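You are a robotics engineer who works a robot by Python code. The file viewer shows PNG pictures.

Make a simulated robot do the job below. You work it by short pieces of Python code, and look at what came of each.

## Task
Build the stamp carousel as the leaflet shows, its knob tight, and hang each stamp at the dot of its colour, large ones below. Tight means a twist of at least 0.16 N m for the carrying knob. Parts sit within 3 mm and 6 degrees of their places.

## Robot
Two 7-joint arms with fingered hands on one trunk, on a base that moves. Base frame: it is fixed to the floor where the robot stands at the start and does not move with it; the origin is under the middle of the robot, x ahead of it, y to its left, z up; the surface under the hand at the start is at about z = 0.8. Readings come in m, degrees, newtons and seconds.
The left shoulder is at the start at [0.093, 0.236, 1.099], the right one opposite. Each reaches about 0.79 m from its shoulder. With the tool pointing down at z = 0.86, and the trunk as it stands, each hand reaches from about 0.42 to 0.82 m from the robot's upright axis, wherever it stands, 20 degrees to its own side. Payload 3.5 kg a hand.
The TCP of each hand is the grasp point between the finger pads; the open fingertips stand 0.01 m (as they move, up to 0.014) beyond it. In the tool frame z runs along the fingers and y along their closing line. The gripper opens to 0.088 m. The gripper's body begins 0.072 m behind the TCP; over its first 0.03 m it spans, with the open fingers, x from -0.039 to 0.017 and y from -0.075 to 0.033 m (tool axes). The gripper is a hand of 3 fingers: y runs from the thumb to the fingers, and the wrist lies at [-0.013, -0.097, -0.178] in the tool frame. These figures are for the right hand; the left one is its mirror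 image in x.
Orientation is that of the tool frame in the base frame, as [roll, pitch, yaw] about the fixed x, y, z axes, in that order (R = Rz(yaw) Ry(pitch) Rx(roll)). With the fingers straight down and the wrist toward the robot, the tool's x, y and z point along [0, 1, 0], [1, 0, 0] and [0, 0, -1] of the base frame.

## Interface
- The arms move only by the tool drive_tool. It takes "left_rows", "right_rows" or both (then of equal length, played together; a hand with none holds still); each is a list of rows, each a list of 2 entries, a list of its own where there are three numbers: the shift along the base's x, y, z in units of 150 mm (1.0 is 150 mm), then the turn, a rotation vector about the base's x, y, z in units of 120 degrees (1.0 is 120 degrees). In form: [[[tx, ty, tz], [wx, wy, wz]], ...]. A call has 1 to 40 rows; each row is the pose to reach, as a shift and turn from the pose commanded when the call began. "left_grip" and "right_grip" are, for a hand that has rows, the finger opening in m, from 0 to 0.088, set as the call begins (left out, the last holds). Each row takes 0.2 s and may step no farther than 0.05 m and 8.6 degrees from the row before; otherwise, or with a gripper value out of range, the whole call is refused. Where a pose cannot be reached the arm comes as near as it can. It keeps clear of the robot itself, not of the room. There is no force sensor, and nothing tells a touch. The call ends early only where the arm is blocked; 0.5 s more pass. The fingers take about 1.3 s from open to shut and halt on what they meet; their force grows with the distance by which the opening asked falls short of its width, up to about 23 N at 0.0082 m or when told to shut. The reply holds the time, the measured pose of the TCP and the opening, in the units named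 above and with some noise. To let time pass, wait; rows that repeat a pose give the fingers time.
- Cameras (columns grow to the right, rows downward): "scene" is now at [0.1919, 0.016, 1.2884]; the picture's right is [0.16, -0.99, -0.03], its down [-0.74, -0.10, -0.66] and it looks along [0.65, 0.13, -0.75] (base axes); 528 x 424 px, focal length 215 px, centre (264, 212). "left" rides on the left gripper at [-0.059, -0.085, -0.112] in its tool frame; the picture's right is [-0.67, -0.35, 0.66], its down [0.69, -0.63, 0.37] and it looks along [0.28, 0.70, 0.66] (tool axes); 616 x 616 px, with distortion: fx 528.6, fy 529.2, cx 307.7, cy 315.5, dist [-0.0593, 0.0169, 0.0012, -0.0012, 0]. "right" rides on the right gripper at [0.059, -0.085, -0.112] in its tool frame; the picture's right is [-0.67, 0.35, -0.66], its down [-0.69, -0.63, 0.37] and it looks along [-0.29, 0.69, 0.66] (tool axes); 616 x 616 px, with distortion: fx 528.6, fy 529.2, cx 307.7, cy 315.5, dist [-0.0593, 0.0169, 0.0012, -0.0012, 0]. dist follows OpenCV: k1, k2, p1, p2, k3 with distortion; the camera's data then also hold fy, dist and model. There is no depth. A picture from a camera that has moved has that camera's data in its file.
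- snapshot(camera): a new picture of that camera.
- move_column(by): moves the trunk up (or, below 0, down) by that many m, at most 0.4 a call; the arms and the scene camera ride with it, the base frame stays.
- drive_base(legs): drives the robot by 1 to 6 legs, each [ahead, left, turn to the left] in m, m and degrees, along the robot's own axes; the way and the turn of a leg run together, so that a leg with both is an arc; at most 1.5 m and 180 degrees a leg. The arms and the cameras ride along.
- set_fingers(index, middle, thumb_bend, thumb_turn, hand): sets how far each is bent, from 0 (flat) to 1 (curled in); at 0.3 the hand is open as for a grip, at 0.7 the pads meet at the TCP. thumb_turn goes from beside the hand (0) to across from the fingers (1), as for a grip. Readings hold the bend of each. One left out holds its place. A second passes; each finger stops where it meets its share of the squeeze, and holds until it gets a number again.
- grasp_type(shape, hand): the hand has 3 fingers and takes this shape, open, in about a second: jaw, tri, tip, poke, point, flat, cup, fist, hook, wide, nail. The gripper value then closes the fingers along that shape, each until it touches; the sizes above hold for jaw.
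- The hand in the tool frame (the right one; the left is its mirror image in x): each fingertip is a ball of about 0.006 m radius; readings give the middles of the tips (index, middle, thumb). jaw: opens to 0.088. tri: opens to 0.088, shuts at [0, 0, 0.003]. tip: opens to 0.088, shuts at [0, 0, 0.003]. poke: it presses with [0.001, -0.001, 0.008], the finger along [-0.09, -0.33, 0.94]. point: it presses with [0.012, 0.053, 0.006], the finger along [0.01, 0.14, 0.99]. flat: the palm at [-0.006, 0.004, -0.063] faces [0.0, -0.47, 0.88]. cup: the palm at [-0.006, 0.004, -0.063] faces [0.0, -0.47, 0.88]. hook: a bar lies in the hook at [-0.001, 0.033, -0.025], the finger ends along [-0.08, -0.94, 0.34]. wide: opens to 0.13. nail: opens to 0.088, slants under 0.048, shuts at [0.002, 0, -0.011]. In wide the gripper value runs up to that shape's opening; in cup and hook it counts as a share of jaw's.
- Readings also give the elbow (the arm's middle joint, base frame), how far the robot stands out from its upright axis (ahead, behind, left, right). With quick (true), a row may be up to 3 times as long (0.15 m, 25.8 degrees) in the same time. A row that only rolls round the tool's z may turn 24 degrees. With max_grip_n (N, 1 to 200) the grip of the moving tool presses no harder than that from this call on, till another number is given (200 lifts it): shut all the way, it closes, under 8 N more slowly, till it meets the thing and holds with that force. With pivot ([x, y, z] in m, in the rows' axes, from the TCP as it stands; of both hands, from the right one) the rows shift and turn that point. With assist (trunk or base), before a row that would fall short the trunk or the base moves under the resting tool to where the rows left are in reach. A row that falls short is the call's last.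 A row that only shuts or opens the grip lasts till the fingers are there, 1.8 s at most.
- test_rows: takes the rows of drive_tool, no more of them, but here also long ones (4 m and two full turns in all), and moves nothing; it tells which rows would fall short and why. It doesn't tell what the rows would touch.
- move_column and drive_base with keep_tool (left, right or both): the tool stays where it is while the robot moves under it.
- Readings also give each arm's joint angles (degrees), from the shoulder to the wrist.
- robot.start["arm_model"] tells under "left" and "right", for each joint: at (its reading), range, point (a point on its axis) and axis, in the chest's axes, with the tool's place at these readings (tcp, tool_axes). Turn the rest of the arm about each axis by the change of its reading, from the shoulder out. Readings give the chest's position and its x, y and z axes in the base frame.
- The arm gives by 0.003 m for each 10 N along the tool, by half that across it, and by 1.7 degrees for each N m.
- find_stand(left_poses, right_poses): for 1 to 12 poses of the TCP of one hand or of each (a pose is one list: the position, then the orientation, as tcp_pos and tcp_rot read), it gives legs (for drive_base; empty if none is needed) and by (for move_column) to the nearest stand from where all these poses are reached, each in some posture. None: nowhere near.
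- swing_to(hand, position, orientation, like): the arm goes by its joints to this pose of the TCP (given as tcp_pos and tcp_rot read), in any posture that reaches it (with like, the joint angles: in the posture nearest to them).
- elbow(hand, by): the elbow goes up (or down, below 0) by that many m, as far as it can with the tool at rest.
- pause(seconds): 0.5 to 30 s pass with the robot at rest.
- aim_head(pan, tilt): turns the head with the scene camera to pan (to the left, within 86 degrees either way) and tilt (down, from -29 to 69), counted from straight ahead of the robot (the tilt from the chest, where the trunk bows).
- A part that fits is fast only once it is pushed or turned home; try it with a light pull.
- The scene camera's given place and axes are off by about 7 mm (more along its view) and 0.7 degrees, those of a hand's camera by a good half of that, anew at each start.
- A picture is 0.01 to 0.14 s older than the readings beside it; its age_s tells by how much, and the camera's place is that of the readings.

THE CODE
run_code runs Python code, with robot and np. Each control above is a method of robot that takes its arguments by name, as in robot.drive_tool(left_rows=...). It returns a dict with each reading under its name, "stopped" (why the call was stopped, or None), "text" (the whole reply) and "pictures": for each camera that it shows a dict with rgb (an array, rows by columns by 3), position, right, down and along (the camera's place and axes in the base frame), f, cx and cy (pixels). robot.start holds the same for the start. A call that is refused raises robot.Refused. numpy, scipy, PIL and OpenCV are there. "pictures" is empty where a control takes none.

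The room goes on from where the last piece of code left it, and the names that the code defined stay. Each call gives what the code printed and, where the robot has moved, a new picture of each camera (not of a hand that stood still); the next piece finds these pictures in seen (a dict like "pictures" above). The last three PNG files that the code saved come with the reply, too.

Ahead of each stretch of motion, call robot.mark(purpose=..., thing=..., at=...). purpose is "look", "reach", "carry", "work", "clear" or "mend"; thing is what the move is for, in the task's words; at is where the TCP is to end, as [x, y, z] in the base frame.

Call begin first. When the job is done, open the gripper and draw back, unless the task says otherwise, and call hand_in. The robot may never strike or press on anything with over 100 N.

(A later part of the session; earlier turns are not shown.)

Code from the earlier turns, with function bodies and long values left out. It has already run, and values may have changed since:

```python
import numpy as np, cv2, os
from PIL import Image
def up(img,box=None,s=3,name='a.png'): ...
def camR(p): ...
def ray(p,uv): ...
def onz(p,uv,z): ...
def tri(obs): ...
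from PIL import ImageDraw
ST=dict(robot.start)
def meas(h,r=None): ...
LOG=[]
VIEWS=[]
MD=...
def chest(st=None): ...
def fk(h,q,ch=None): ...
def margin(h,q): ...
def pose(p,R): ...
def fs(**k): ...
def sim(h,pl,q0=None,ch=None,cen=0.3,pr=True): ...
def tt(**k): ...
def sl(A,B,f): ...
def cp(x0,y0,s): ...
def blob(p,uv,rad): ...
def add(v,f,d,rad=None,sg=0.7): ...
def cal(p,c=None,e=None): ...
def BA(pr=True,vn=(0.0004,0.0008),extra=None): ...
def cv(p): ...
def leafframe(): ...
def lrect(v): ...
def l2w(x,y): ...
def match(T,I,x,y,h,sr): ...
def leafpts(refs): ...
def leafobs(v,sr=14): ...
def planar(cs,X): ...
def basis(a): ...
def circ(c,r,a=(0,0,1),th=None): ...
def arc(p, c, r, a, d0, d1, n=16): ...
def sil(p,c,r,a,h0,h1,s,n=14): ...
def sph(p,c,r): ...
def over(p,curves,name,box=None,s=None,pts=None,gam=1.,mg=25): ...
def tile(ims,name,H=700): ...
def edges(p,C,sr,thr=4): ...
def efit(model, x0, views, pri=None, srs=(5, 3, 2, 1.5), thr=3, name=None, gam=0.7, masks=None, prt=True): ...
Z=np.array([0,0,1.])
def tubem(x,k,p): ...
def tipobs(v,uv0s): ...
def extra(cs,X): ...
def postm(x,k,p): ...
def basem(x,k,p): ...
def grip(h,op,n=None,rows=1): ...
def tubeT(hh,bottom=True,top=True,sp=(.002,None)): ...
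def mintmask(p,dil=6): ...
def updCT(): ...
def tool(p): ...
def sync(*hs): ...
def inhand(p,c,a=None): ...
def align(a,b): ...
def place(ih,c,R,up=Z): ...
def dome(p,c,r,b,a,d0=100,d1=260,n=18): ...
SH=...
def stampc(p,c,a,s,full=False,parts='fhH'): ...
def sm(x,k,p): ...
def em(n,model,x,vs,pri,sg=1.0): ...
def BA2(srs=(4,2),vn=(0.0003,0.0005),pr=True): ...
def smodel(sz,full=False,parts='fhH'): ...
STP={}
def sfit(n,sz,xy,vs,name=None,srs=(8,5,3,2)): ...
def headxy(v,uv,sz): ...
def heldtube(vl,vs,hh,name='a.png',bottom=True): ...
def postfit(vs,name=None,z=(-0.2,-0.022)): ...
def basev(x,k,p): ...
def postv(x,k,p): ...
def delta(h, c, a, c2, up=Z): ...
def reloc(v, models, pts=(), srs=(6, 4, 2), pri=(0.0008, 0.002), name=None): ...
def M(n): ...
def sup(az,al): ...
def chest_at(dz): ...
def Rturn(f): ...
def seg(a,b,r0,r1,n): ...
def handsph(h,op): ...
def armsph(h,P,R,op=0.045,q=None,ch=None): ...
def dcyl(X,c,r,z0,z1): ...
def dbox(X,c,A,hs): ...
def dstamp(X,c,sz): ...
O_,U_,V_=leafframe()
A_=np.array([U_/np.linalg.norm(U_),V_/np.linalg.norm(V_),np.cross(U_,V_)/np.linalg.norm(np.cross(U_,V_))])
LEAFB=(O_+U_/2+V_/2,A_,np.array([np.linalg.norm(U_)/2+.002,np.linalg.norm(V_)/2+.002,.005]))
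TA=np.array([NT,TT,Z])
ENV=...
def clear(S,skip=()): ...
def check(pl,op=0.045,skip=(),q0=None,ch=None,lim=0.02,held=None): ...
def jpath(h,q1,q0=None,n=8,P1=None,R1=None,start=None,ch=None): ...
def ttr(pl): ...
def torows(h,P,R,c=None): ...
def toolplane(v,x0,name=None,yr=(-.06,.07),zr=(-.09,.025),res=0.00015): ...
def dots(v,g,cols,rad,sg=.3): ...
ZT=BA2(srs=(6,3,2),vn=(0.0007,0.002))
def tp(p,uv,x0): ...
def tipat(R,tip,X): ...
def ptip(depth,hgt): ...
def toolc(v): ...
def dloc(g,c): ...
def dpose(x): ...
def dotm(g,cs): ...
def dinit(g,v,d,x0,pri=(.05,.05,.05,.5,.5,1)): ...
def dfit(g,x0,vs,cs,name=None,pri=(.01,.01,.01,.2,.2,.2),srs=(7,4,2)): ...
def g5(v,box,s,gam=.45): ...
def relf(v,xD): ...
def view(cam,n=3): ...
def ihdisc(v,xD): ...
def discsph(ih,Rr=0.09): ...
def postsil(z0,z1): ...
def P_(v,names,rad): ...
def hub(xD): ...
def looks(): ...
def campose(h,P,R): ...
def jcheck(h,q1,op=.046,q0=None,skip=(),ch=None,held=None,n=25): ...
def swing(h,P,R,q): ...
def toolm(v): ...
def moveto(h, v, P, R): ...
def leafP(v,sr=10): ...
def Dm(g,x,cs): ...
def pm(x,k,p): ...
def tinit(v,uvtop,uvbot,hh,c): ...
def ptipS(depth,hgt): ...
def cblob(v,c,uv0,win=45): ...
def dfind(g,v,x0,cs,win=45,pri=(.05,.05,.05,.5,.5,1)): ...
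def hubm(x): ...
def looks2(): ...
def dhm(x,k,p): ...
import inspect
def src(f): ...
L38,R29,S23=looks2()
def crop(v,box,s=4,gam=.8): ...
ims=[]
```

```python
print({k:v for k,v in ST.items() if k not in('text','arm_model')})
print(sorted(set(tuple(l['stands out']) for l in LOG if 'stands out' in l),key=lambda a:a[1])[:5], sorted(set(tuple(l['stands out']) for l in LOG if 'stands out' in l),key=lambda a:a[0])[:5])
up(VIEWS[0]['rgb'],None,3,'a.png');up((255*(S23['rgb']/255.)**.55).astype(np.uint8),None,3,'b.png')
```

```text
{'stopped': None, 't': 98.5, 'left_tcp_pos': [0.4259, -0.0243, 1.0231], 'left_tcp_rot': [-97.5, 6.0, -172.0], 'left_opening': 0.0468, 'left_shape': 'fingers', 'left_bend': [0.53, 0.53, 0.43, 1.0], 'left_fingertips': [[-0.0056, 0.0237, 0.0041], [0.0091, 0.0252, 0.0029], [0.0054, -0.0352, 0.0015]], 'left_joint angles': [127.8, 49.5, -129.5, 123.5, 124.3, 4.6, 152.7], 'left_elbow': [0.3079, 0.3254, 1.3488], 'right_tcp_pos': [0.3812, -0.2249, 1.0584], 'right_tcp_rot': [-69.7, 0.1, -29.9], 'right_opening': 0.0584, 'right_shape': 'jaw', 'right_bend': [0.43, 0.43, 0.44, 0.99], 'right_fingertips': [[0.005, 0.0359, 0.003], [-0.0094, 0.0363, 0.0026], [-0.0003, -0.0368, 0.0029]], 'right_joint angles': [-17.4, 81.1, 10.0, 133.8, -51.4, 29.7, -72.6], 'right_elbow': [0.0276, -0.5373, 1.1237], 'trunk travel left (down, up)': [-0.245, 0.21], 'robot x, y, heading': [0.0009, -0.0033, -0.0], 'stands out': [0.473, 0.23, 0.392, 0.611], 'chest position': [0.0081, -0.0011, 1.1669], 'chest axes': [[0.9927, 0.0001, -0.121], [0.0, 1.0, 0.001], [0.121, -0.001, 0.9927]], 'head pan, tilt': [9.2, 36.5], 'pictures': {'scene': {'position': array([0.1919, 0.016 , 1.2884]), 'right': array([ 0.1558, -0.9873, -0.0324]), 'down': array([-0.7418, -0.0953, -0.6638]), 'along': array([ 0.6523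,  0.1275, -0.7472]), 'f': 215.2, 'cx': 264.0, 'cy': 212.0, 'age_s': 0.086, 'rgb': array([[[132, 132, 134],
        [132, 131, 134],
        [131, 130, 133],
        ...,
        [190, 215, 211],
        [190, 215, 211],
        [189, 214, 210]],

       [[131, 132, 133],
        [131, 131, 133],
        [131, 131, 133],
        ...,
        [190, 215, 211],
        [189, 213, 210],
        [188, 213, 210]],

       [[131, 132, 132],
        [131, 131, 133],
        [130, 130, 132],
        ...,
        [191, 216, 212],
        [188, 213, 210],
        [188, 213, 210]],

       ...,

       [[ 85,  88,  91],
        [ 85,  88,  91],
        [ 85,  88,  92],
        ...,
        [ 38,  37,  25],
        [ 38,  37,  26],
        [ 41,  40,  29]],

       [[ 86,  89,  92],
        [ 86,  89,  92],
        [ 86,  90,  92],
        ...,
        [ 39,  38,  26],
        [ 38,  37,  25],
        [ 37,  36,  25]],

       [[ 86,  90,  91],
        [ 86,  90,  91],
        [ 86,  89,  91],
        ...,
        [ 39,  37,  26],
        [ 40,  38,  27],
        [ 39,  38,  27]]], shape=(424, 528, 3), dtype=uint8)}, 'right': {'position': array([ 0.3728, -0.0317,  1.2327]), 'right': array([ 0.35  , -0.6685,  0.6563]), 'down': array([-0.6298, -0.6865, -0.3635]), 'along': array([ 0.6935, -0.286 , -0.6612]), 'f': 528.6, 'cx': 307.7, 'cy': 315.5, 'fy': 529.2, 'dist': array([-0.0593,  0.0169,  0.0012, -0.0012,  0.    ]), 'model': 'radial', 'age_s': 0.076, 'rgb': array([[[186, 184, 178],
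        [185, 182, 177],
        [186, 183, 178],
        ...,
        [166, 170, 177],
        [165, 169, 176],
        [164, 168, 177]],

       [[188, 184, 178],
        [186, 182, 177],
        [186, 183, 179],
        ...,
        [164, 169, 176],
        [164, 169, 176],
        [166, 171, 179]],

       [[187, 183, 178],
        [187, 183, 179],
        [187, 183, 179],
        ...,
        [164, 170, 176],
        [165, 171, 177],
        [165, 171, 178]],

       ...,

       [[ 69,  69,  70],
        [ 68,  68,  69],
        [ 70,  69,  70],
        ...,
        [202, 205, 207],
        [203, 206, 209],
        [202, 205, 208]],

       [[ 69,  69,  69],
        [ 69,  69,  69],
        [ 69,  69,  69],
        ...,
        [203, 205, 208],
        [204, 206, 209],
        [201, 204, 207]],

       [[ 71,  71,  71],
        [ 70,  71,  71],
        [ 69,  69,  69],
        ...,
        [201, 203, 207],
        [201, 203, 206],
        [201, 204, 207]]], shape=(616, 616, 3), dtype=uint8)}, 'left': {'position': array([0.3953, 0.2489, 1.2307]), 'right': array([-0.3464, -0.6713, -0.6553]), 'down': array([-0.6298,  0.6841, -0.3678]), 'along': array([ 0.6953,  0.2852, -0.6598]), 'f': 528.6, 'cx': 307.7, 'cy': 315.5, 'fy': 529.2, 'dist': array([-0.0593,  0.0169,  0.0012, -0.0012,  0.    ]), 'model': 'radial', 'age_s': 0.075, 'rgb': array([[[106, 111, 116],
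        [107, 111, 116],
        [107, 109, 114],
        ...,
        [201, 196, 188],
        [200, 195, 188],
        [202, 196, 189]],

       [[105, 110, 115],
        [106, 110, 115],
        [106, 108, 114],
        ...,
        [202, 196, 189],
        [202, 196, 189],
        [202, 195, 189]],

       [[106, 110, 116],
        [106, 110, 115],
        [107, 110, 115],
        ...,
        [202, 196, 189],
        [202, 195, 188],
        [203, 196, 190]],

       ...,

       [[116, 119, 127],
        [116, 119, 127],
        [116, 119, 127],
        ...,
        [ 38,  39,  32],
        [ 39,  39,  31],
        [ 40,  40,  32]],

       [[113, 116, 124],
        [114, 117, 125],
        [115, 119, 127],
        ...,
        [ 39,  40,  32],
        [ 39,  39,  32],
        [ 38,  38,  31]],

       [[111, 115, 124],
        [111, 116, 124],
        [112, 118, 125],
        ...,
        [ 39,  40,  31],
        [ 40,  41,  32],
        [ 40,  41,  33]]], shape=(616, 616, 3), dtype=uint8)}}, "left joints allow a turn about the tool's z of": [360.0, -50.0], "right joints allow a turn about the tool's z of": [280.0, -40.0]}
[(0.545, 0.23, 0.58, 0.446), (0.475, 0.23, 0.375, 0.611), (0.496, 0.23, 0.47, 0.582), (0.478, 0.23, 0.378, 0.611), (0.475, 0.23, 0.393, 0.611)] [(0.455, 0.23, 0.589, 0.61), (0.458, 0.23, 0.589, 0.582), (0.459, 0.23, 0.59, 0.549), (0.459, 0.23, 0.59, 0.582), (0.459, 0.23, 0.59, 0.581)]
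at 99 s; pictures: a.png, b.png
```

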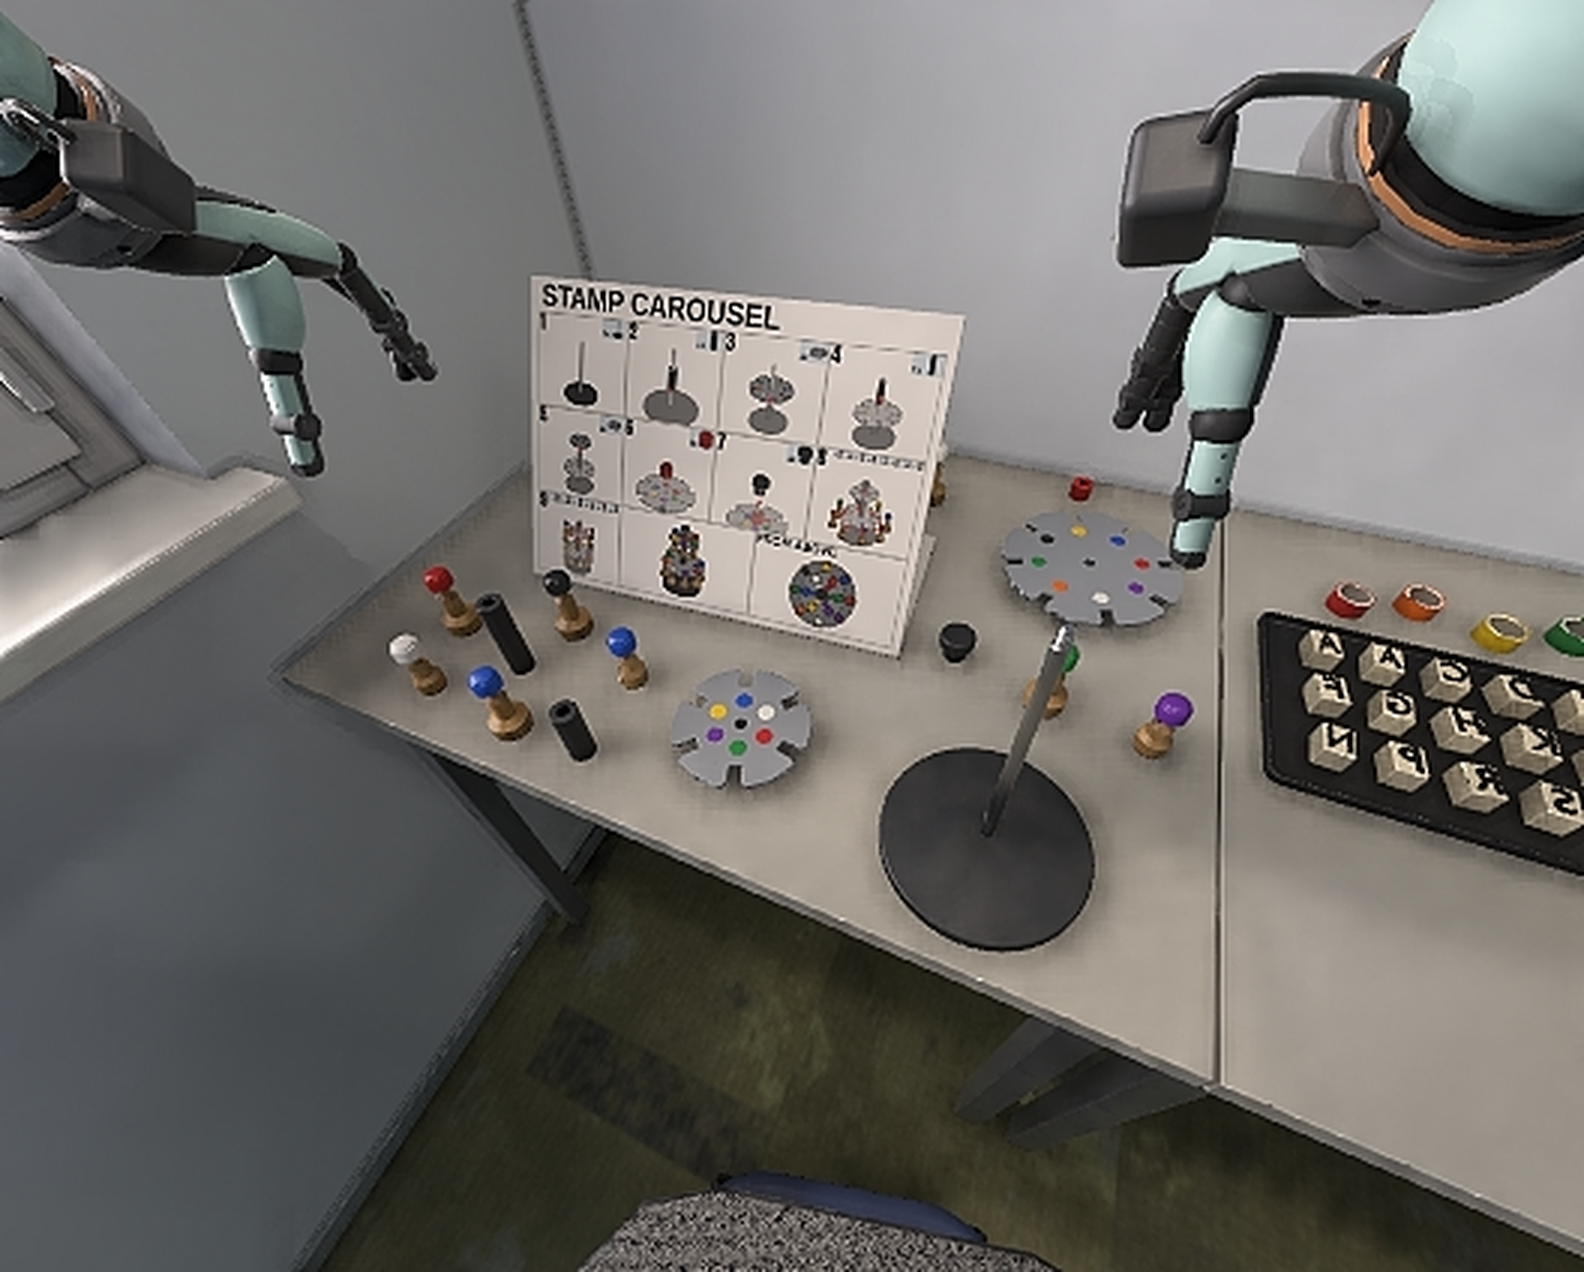

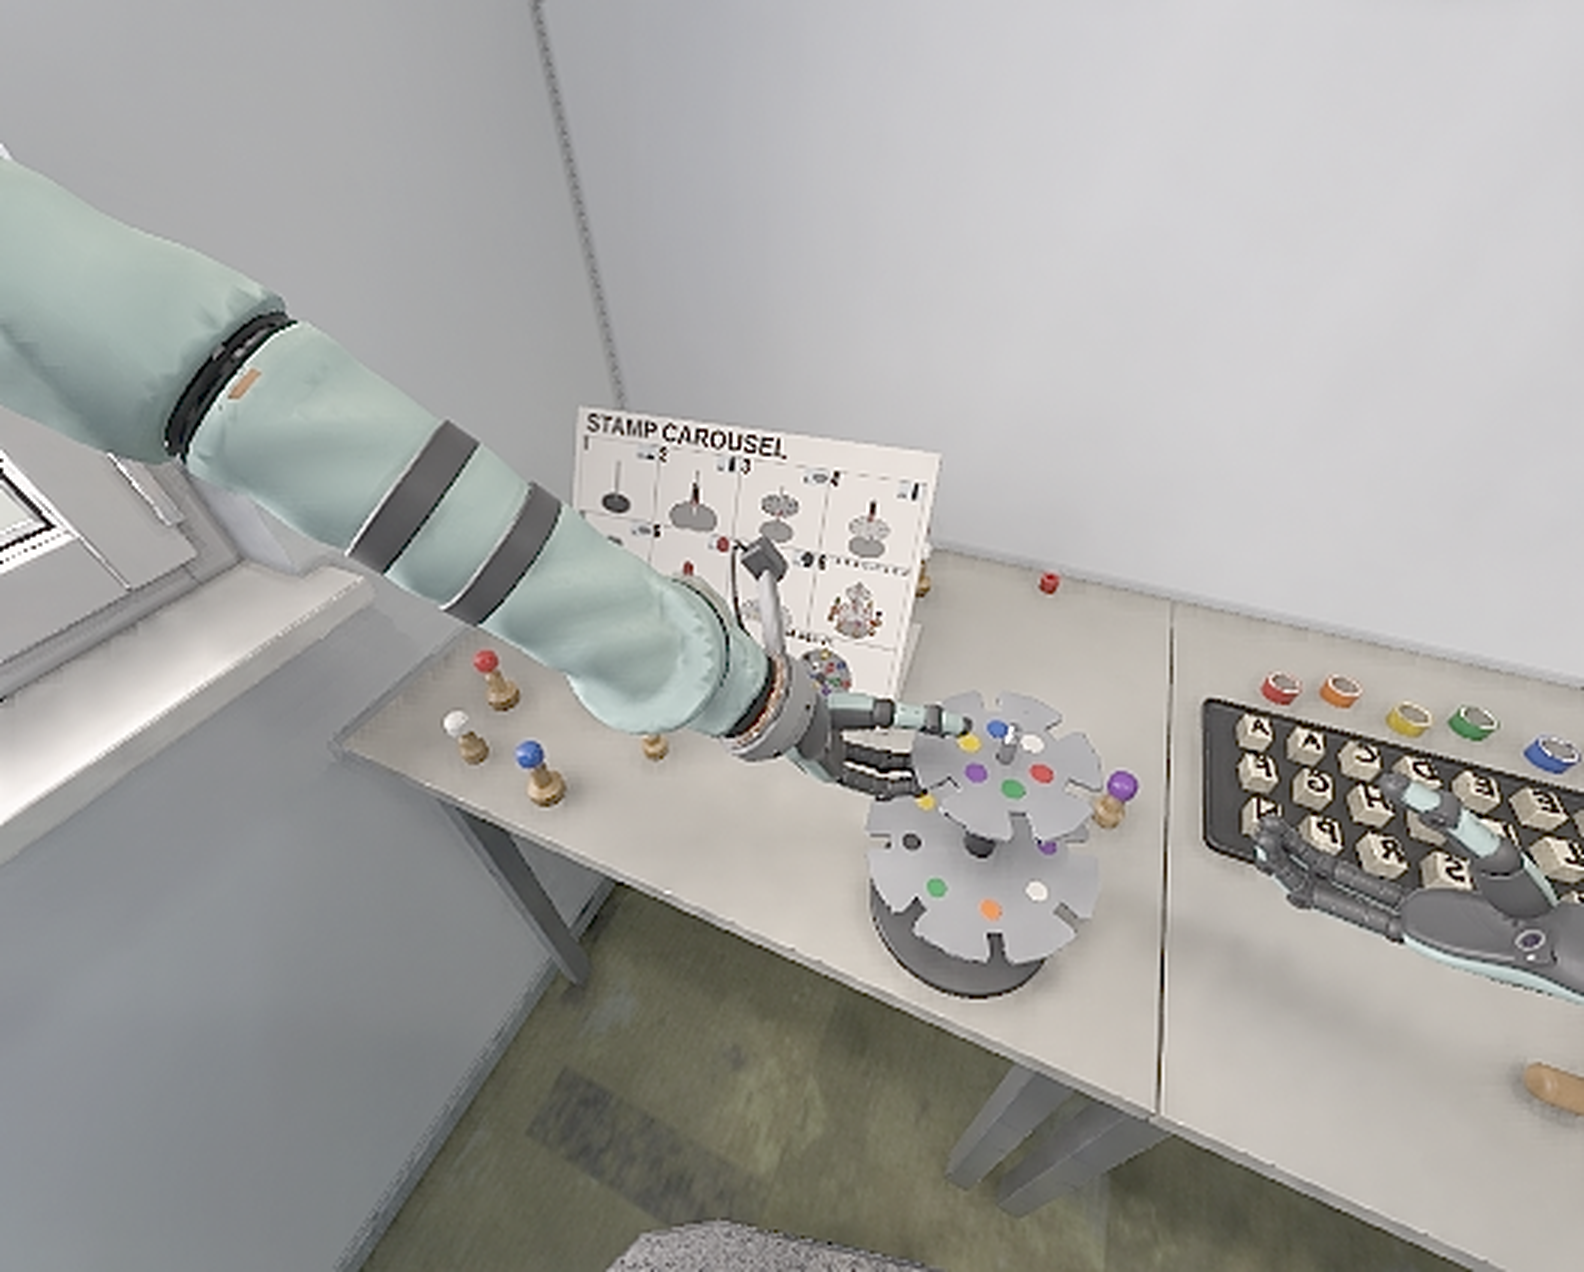

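```python
ST.pop('pictures',None)
out=[]
for v in VIEWS:
    if v['cam']=='scene': continue
    p=cv(v);k=[]
    for z in (0.2,0.4,0.6,0.8,0.9,1.0,1.1):
        X=np.array([0.17,0,z]);c=(X-p['position'])@camR(p)
        if c[2]>0 and abs(c[0]/c[2])<.6 and abs(c[1]/c[2])<.6: k.append(z)
    if k: out.append((v['id'],v['cam'],k,v['position'].round(2)))
for o in out: print(o)
```

```text
(41, 'right', [0.9, 1.0], array([ 0.45, -0.3 ,  1.14]))
(44, 'right', [0.9, 1.0], array([ 0.45, -0.29,  1.13]))
(47, 'right', [0.9], array([ 0.45, -0.29,  1.08]))
(50, 'right', [0.9], array([ 0.45, -0.29,  1.08]))
(53, 'right', [0.9], array([ 0.45, -0.29,  1.08]))
(56, 'right', [0.8], array([ 0.45, -0.29,  0.95]))
(59, 'right', [0.8], array([ 0.45, -0.29,  0.95]))
(63, 'right', [1.0], array([ 0.36, -0.37,  1.1 ]))
(68, 'right', [1.0], array([ 0.37, -0.37,  1.1 ]))
(71, 'right', [1.0], array([ 0.37, -0.37,  1.1 ]))
(74, 'right', [1.0], array([ 0.37, -0.37,  1.1 ]))
(78, 'right', [1.0], array([ 0.37, -0.37,  1.1 ]))
(79, 'left', [0.2, 0.4, 0.6], array([0.54, 0.31, 0.96]))
(80, 'right', [1.0], array([ 0.36, -0.37,  1.1 ]))
(82, 'left', [0.2, 0.4, 0.6], array([0.54, 0.31, 0.96]))
(83, 'left', [0.2, 0.4, 0.6], array([0.54, 0.29, 0.96]))
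(84, 'left', [0.2, 0.4, 0.6], array([0.54, 0.28, 0.96]))
(85, 'left', [0.2, 0.4, 0.6], array([0.54, 0.28, 0.96]))
(87, 'right', [1.0], array([ 0.36, -0.37,  1.1 ]))
(91, 'left', [0.2], array([0.46, 0.09, 1.19]))
(92, 'right', [1.0], array([ 0.36, -0.37,  1.1 ]))
(94, 'left', [0.2], array([0.46, 0.09, 1.19]))
(95, 'right', [1.0], array([ 0.36, -0.37,  1.1 ]))
(97, 'left', [0.2, 0.4], array([0.46, 0.08, 1.17]))
(98, 'right', [1.0], array([ 0.36, -0.37,  1.1 ]))
(100, 'left', [0.2], array([0.46, 0.08, 1.17]))
(101, 'right', [1.0], array([ 0.36, -0.37,  1.1 ]))
(103, 'left', [0.2], array([0.46, 0.08, 1.17]))
(104, 'right', [1.0], array([ 0.36, -0.37,  1.1 ]))
(106, 'left', [0.2], array([0.46, 0.08, 1.13]))
(107, 'right', [1.0], array([ 0.36, -0.37,  1.1 ]))
at 99 s; pictures: none, as the robot has not moved
```

```python
ims=[]
for i in (41,56,63,79,85,97):
    p=cv(i);cs=[]
    for z in (0.1,0.6,0.8,1.0):
        c=circ(np.array([0,0,z]),.23,Z,np.linspace(-1.6,1.6,40));cc=(c-p['position'])@camR(p);ok=(cc[:,2]>0)&(np.abs(cc[:,0]/cc[:,2])<.8)&(np.abs(cc[:,1]/cc[:,2])<.8)
        if ok.sum()>1: cs.append(c[ok])
    ims.append(over(p,cs or [np.array([[.4,0,.9]])],None,box=(0,0,616,616),s=1.1,gam=.6))
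tile(ims[:3],'a.png',660);tile(ims[3:],'b.png',660)
```

```text
at 99 s; pictures: a.png, b.png
```

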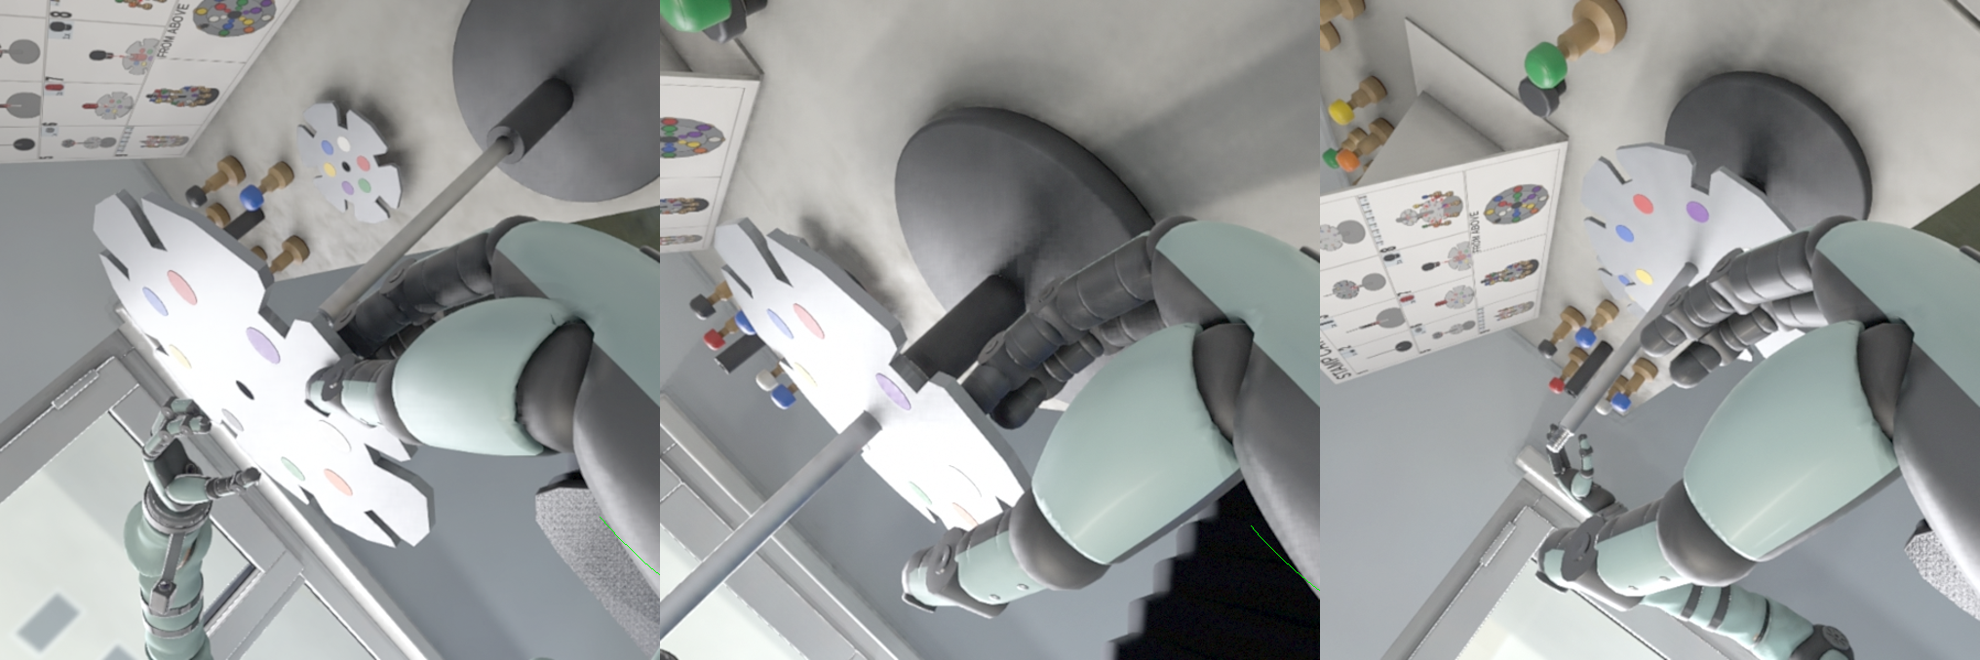

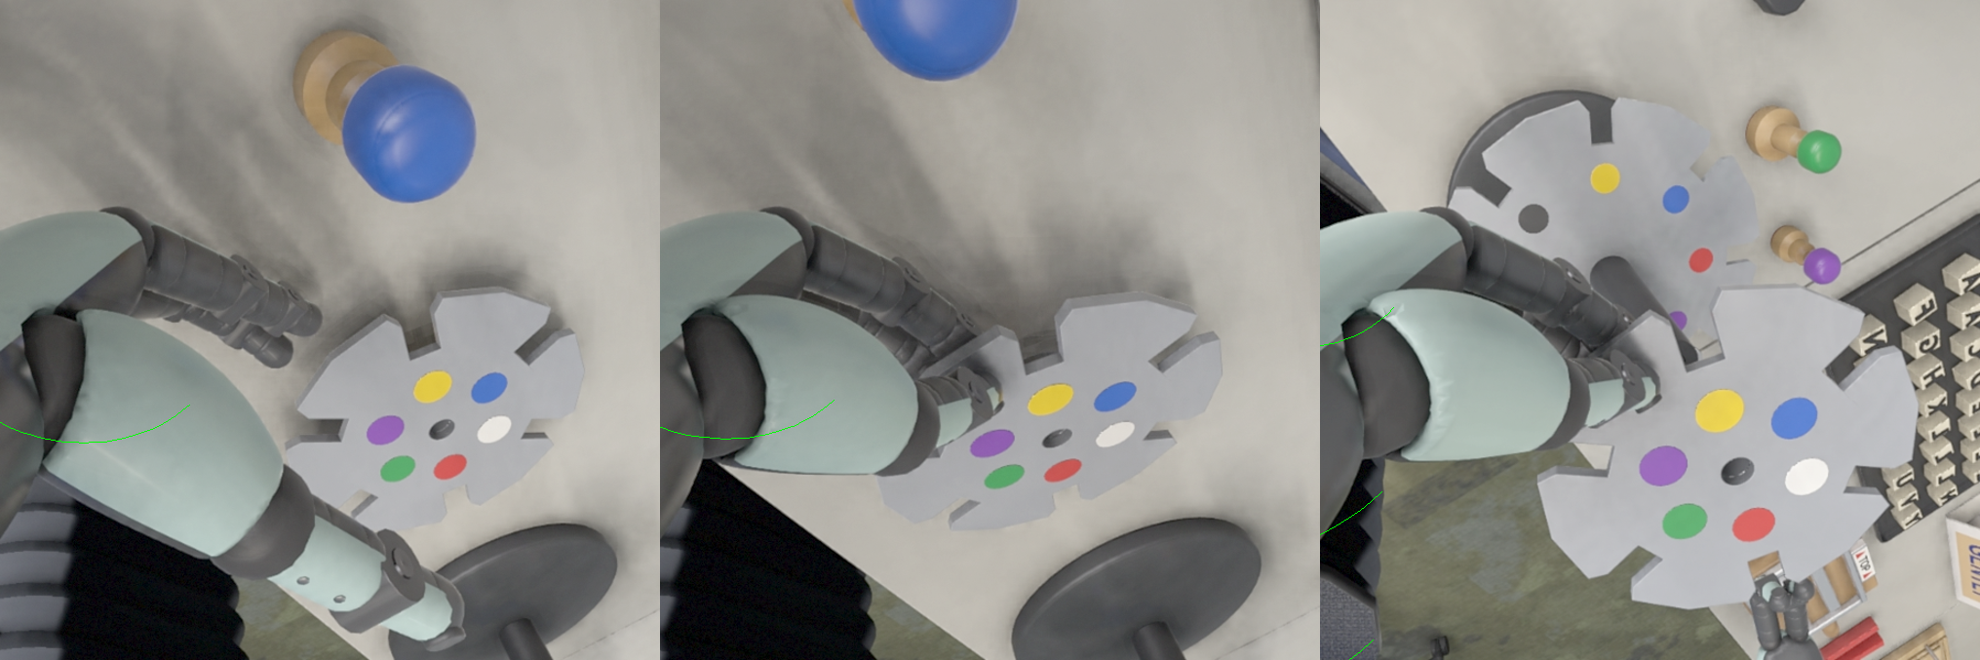

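```python
def tang(i,uvs):
    p=cv(i)
    for uv in uvs:
        d=ray(p,uv);o=p['position'];s=-(o[:2]@d[:2])/(d[:2]@d[:2]);X=o+s*d;print(i,uv,'r %.3f z %.2f az %.0f'%(np.hypot(*X[:2]),X[2],np.degrees(np.arctan2(X[1],X[0]))))
k=616/660
tang(79,[np.array(a)*k for a in((243,585),(240,622),(240,655))])
tang(85,[np.array(a)*k for a in((868-660,582),(873-660,620),(877-660,655))])
tang(56,[np.array(a)*k for a in((1190-660,525),(1165-660,565),(1140-660,605),(1115-660,645))])
tang(97,[np.array(a)*k for a in((1385-1320,470),(1382-1320,530),(1378-1320,570),(1383-1320,620),(1345-1320,165),(1380-1320,207))])
tang(41,[np.array(a)*k for a in((537,492),(540,530),(570,585),(620,650))])
tang(63,[np.array(a)*k for a in((1905-1320,545),(1935-1320,590),(1975-1320,640))])
```

```text
79 [226.8 546. ] r 0.205 z 0.61 az -41
79 [224.     580.5333] r 0.196 z 0.65 az -42
79 [224.     611.3333] r 0.192 z 0.68 az -42
85 [194.1333 543.2   ] r 0.196 z 0.59 az -45
85 [198.8    578.6667] r 0.197 z 0.64 az -44
85 [202.5333 611.3333] r 0.197 z 0.67 az -44
56 [494.6667 490.    ] r 0.195 z 0.73 az 35
56 [471.3333 527.3333] r 0.194 z 0.77 az 35
56 [448.     564.6667] r 0.194 z 0.81 az 35
56 [424.6667 602.    ] r 0.194 z 0.85 az 35
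97 [ 60.6667 438.6667] r 0.196 z 0.70 az -55
97 [ 57.8667 494.6667] r 0.196 z 0.78 az -55
97 [ 54.1333 532.    ] r 0.194 z 0.82 az -55
97 [ 58.8    578.6667] r 0.200 z 0.87 az -55
97 [ 23.3333 154.    ] r 0.050 z -0.48 az -74
97 [ 56.  193.2] r 0.149 z -0.17 az -61
41 [501.2 459.2] r 0.206 z 0.91 az 34
41 [504.     494.6667] r 0.187 z 0.93 az 36
41 [532. 546.] r 0.145 z 0.95 az 41
41 [578.6667 606.6667] r 0.091 z 0.97 az 47
63 [546.     508.6667] r 0.200 z 0.92 az 22
63 [574.     550.6667] r 0.169 z 0.94 az 25
63 [611.3333 597.3333] r 0.134 z 0.96 az 29
at 99 s; pictures: none, as the robot has not moved
```

```python
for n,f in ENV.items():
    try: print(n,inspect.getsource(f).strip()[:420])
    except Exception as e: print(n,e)
print(O_,U_,V_,A_,LEAFB,TA)
crop(63,(0,0,280,380),3).save('a.png');crop(35,(200,380,480,616),3.5).save('b.png');crop(37,(240,380,616,616),3).save('c.png')
```

```text
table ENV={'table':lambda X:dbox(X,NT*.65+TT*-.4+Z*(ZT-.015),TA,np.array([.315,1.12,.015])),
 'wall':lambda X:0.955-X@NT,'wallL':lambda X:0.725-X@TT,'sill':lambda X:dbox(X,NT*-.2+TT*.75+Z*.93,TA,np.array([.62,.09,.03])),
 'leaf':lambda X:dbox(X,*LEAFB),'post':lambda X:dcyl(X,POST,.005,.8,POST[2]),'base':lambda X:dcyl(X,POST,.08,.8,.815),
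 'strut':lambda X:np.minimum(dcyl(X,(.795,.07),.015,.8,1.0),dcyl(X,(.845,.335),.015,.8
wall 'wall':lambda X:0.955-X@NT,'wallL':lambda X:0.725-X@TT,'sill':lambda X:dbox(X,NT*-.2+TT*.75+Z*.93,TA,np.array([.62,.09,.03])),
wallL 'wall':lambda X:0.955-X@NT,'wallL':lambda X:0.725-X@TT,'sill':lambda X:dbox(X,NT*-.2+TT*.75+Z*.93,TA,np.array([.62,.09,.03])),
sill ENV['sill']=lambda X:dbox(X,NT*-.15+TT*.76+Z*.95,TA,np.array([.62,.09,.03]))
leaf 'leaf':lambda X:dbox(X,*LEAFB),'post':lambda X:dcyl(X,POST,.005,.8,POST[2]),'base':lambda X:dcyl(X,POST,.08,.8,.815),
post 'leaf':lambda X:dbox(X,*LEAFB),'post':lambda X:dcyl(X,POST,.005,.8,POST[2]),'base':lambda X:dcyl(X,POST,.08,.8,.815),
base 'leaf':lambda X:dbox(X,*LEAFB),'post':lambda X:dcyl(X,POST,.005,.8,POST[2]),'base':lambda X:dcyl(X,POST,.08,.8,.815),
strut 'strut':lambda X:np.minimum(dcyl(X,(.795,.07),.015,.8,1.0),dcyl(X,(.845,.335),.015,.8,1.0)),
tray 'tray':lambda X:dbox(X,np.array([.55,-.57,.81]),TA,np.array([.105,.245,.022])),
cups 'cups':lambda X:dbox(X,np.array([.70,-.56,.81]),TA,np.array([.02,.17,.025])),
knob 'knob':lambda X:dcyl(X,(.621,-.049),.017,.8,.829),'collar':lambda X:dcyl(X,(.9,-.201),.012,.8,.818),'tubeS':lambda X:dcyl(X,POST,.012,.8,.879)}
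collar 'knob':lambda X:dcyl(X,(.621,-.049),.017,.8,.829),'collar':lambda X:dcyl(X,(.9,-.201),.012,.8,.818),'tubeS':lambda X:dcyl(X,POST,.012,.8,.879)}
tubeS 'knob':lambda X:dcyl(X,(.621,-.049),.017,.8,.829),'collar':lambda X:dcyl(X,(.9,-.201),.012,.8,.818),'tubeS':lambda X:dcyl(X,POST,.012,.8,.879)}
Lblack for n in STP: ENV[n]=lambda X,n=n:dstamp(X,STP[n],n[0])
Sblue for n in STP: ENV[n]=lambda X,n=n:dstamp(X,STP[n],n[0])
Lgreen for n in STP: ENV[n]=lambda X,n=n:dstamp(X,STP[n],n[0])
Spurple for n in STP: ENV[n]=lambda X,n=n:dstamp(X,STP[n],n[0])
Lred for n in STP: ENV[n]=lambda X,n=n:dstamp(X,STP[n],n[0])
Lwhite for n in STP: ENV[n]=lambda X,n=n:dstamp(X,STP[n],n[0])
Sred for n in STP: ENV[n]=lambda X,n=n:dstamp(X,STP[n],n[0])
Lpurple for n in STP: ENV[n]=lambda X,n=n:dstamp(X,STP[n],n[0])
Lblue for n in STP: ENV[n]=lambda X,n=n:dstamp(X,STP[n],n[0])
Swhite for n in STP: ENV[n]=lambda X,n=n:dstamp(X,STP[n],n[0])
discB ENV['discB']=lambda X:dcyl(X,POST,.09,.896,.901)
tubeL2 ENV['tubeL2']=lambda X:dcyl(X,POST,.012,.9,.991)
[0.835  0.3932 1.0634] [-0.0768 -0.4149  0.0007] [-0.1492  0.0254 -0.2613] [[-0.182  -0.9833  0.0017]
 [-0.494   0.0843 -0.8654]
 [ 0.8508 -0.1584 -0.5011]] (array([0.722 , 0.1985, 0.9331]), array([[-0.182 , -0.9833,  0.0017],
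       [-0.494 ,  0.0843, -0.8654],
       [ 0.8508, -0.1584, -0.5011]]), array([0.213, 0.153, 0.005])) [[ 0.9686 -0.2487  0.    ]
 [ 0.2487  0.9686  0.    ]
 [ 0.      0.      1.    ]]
at 99 s; pictures: a.png, b.png, c.png
```

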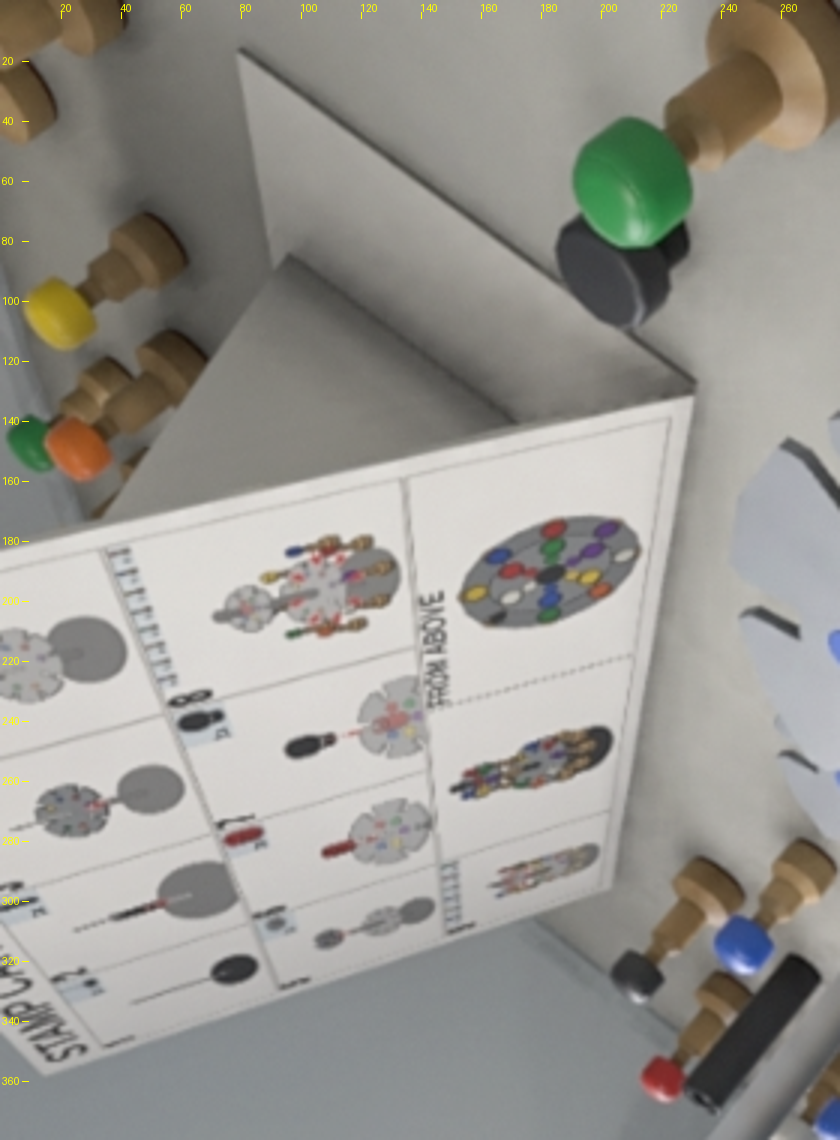

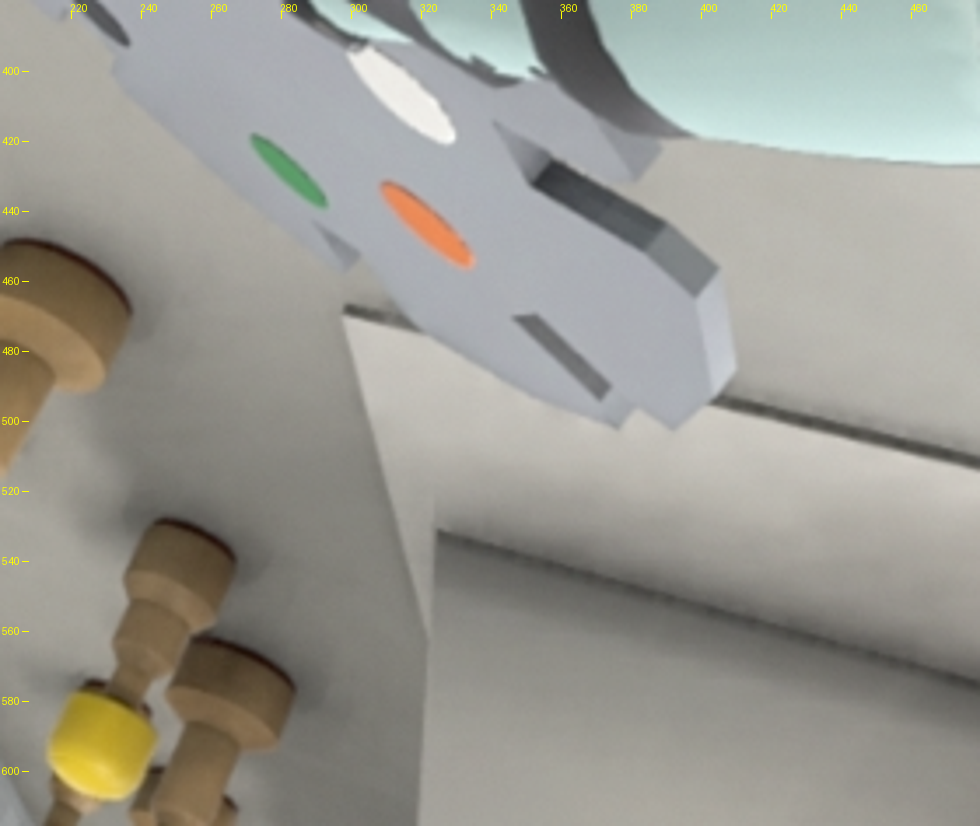

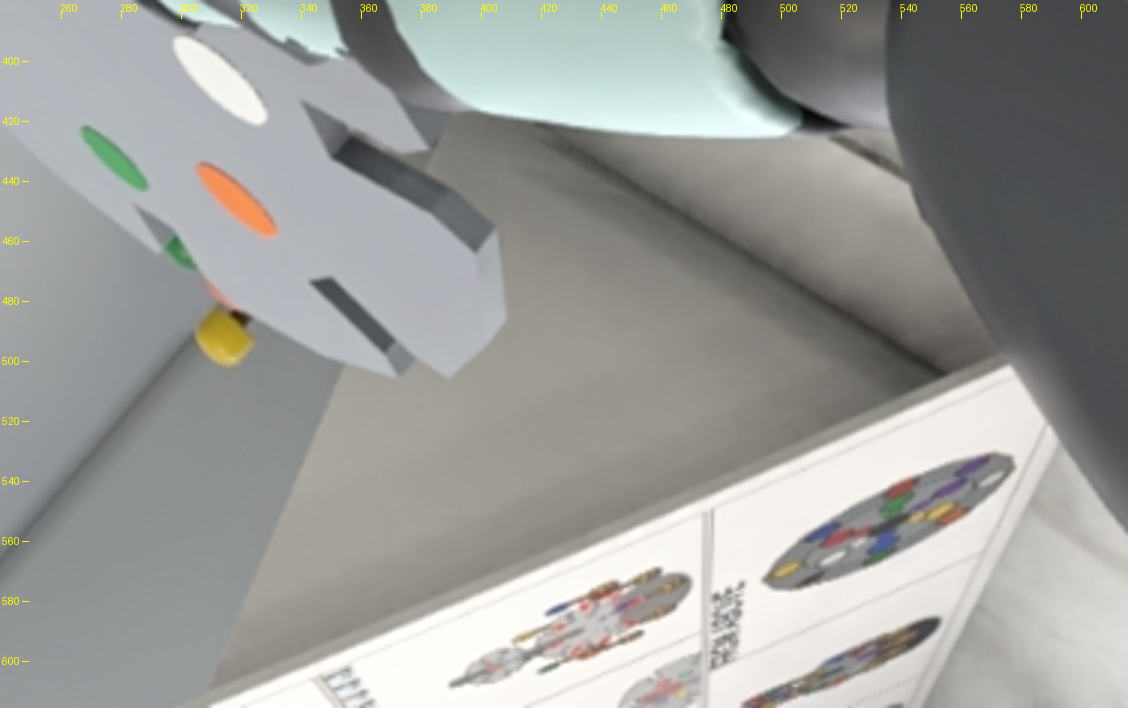

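```python
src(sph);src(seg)
def sphc(p,S):
    out=[]
    for s in S:
        d=s[:3]-p['position'];D_=np.linalg.norm(d)
        if d@p['along']<0.03 or D_<s[3]*1.05: continue
        d/=D_;k=s[3]/D_;out.append(circ(s[:3]-d*s[3]*k,s[3]*np.sqrt(1-k*k),d,np.linspace(0,2*np.pi,30)))
    return out
p=cv(S23);S_=armsph('left',*meas('left'),.046,ST['left_joint angles'])
over(p,sphc(p,S_[-21:-3]),'a.png',box=(0,30,400,330),s=4,gam=.8)
v=VIEWS[63];p=cv(v);st=v['st'];S_=armsph('left',*meas('left',st),.046,st['left_joint angles'],chest(st))
v2=VIEWS[41];p2=cv(v2);st=v2['st'];S2_=armsph('left',*meas('left',st),.046,st['left_joint angles'],chest(st))
over(p2,sphc(p2,S2_[-25:]),'b.png',box=(60,350,300,616),s=3.5,gam=.8)
```

```text
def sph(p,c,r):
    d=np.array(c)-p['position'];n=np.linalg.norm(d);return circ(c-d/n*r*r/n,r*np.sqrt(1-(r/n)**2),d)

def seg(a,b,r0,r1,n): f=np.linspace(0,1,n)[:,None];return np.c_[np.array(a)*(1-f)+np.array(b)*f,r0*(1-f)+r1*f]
at 99 s; pictures: a.png, b.png
```

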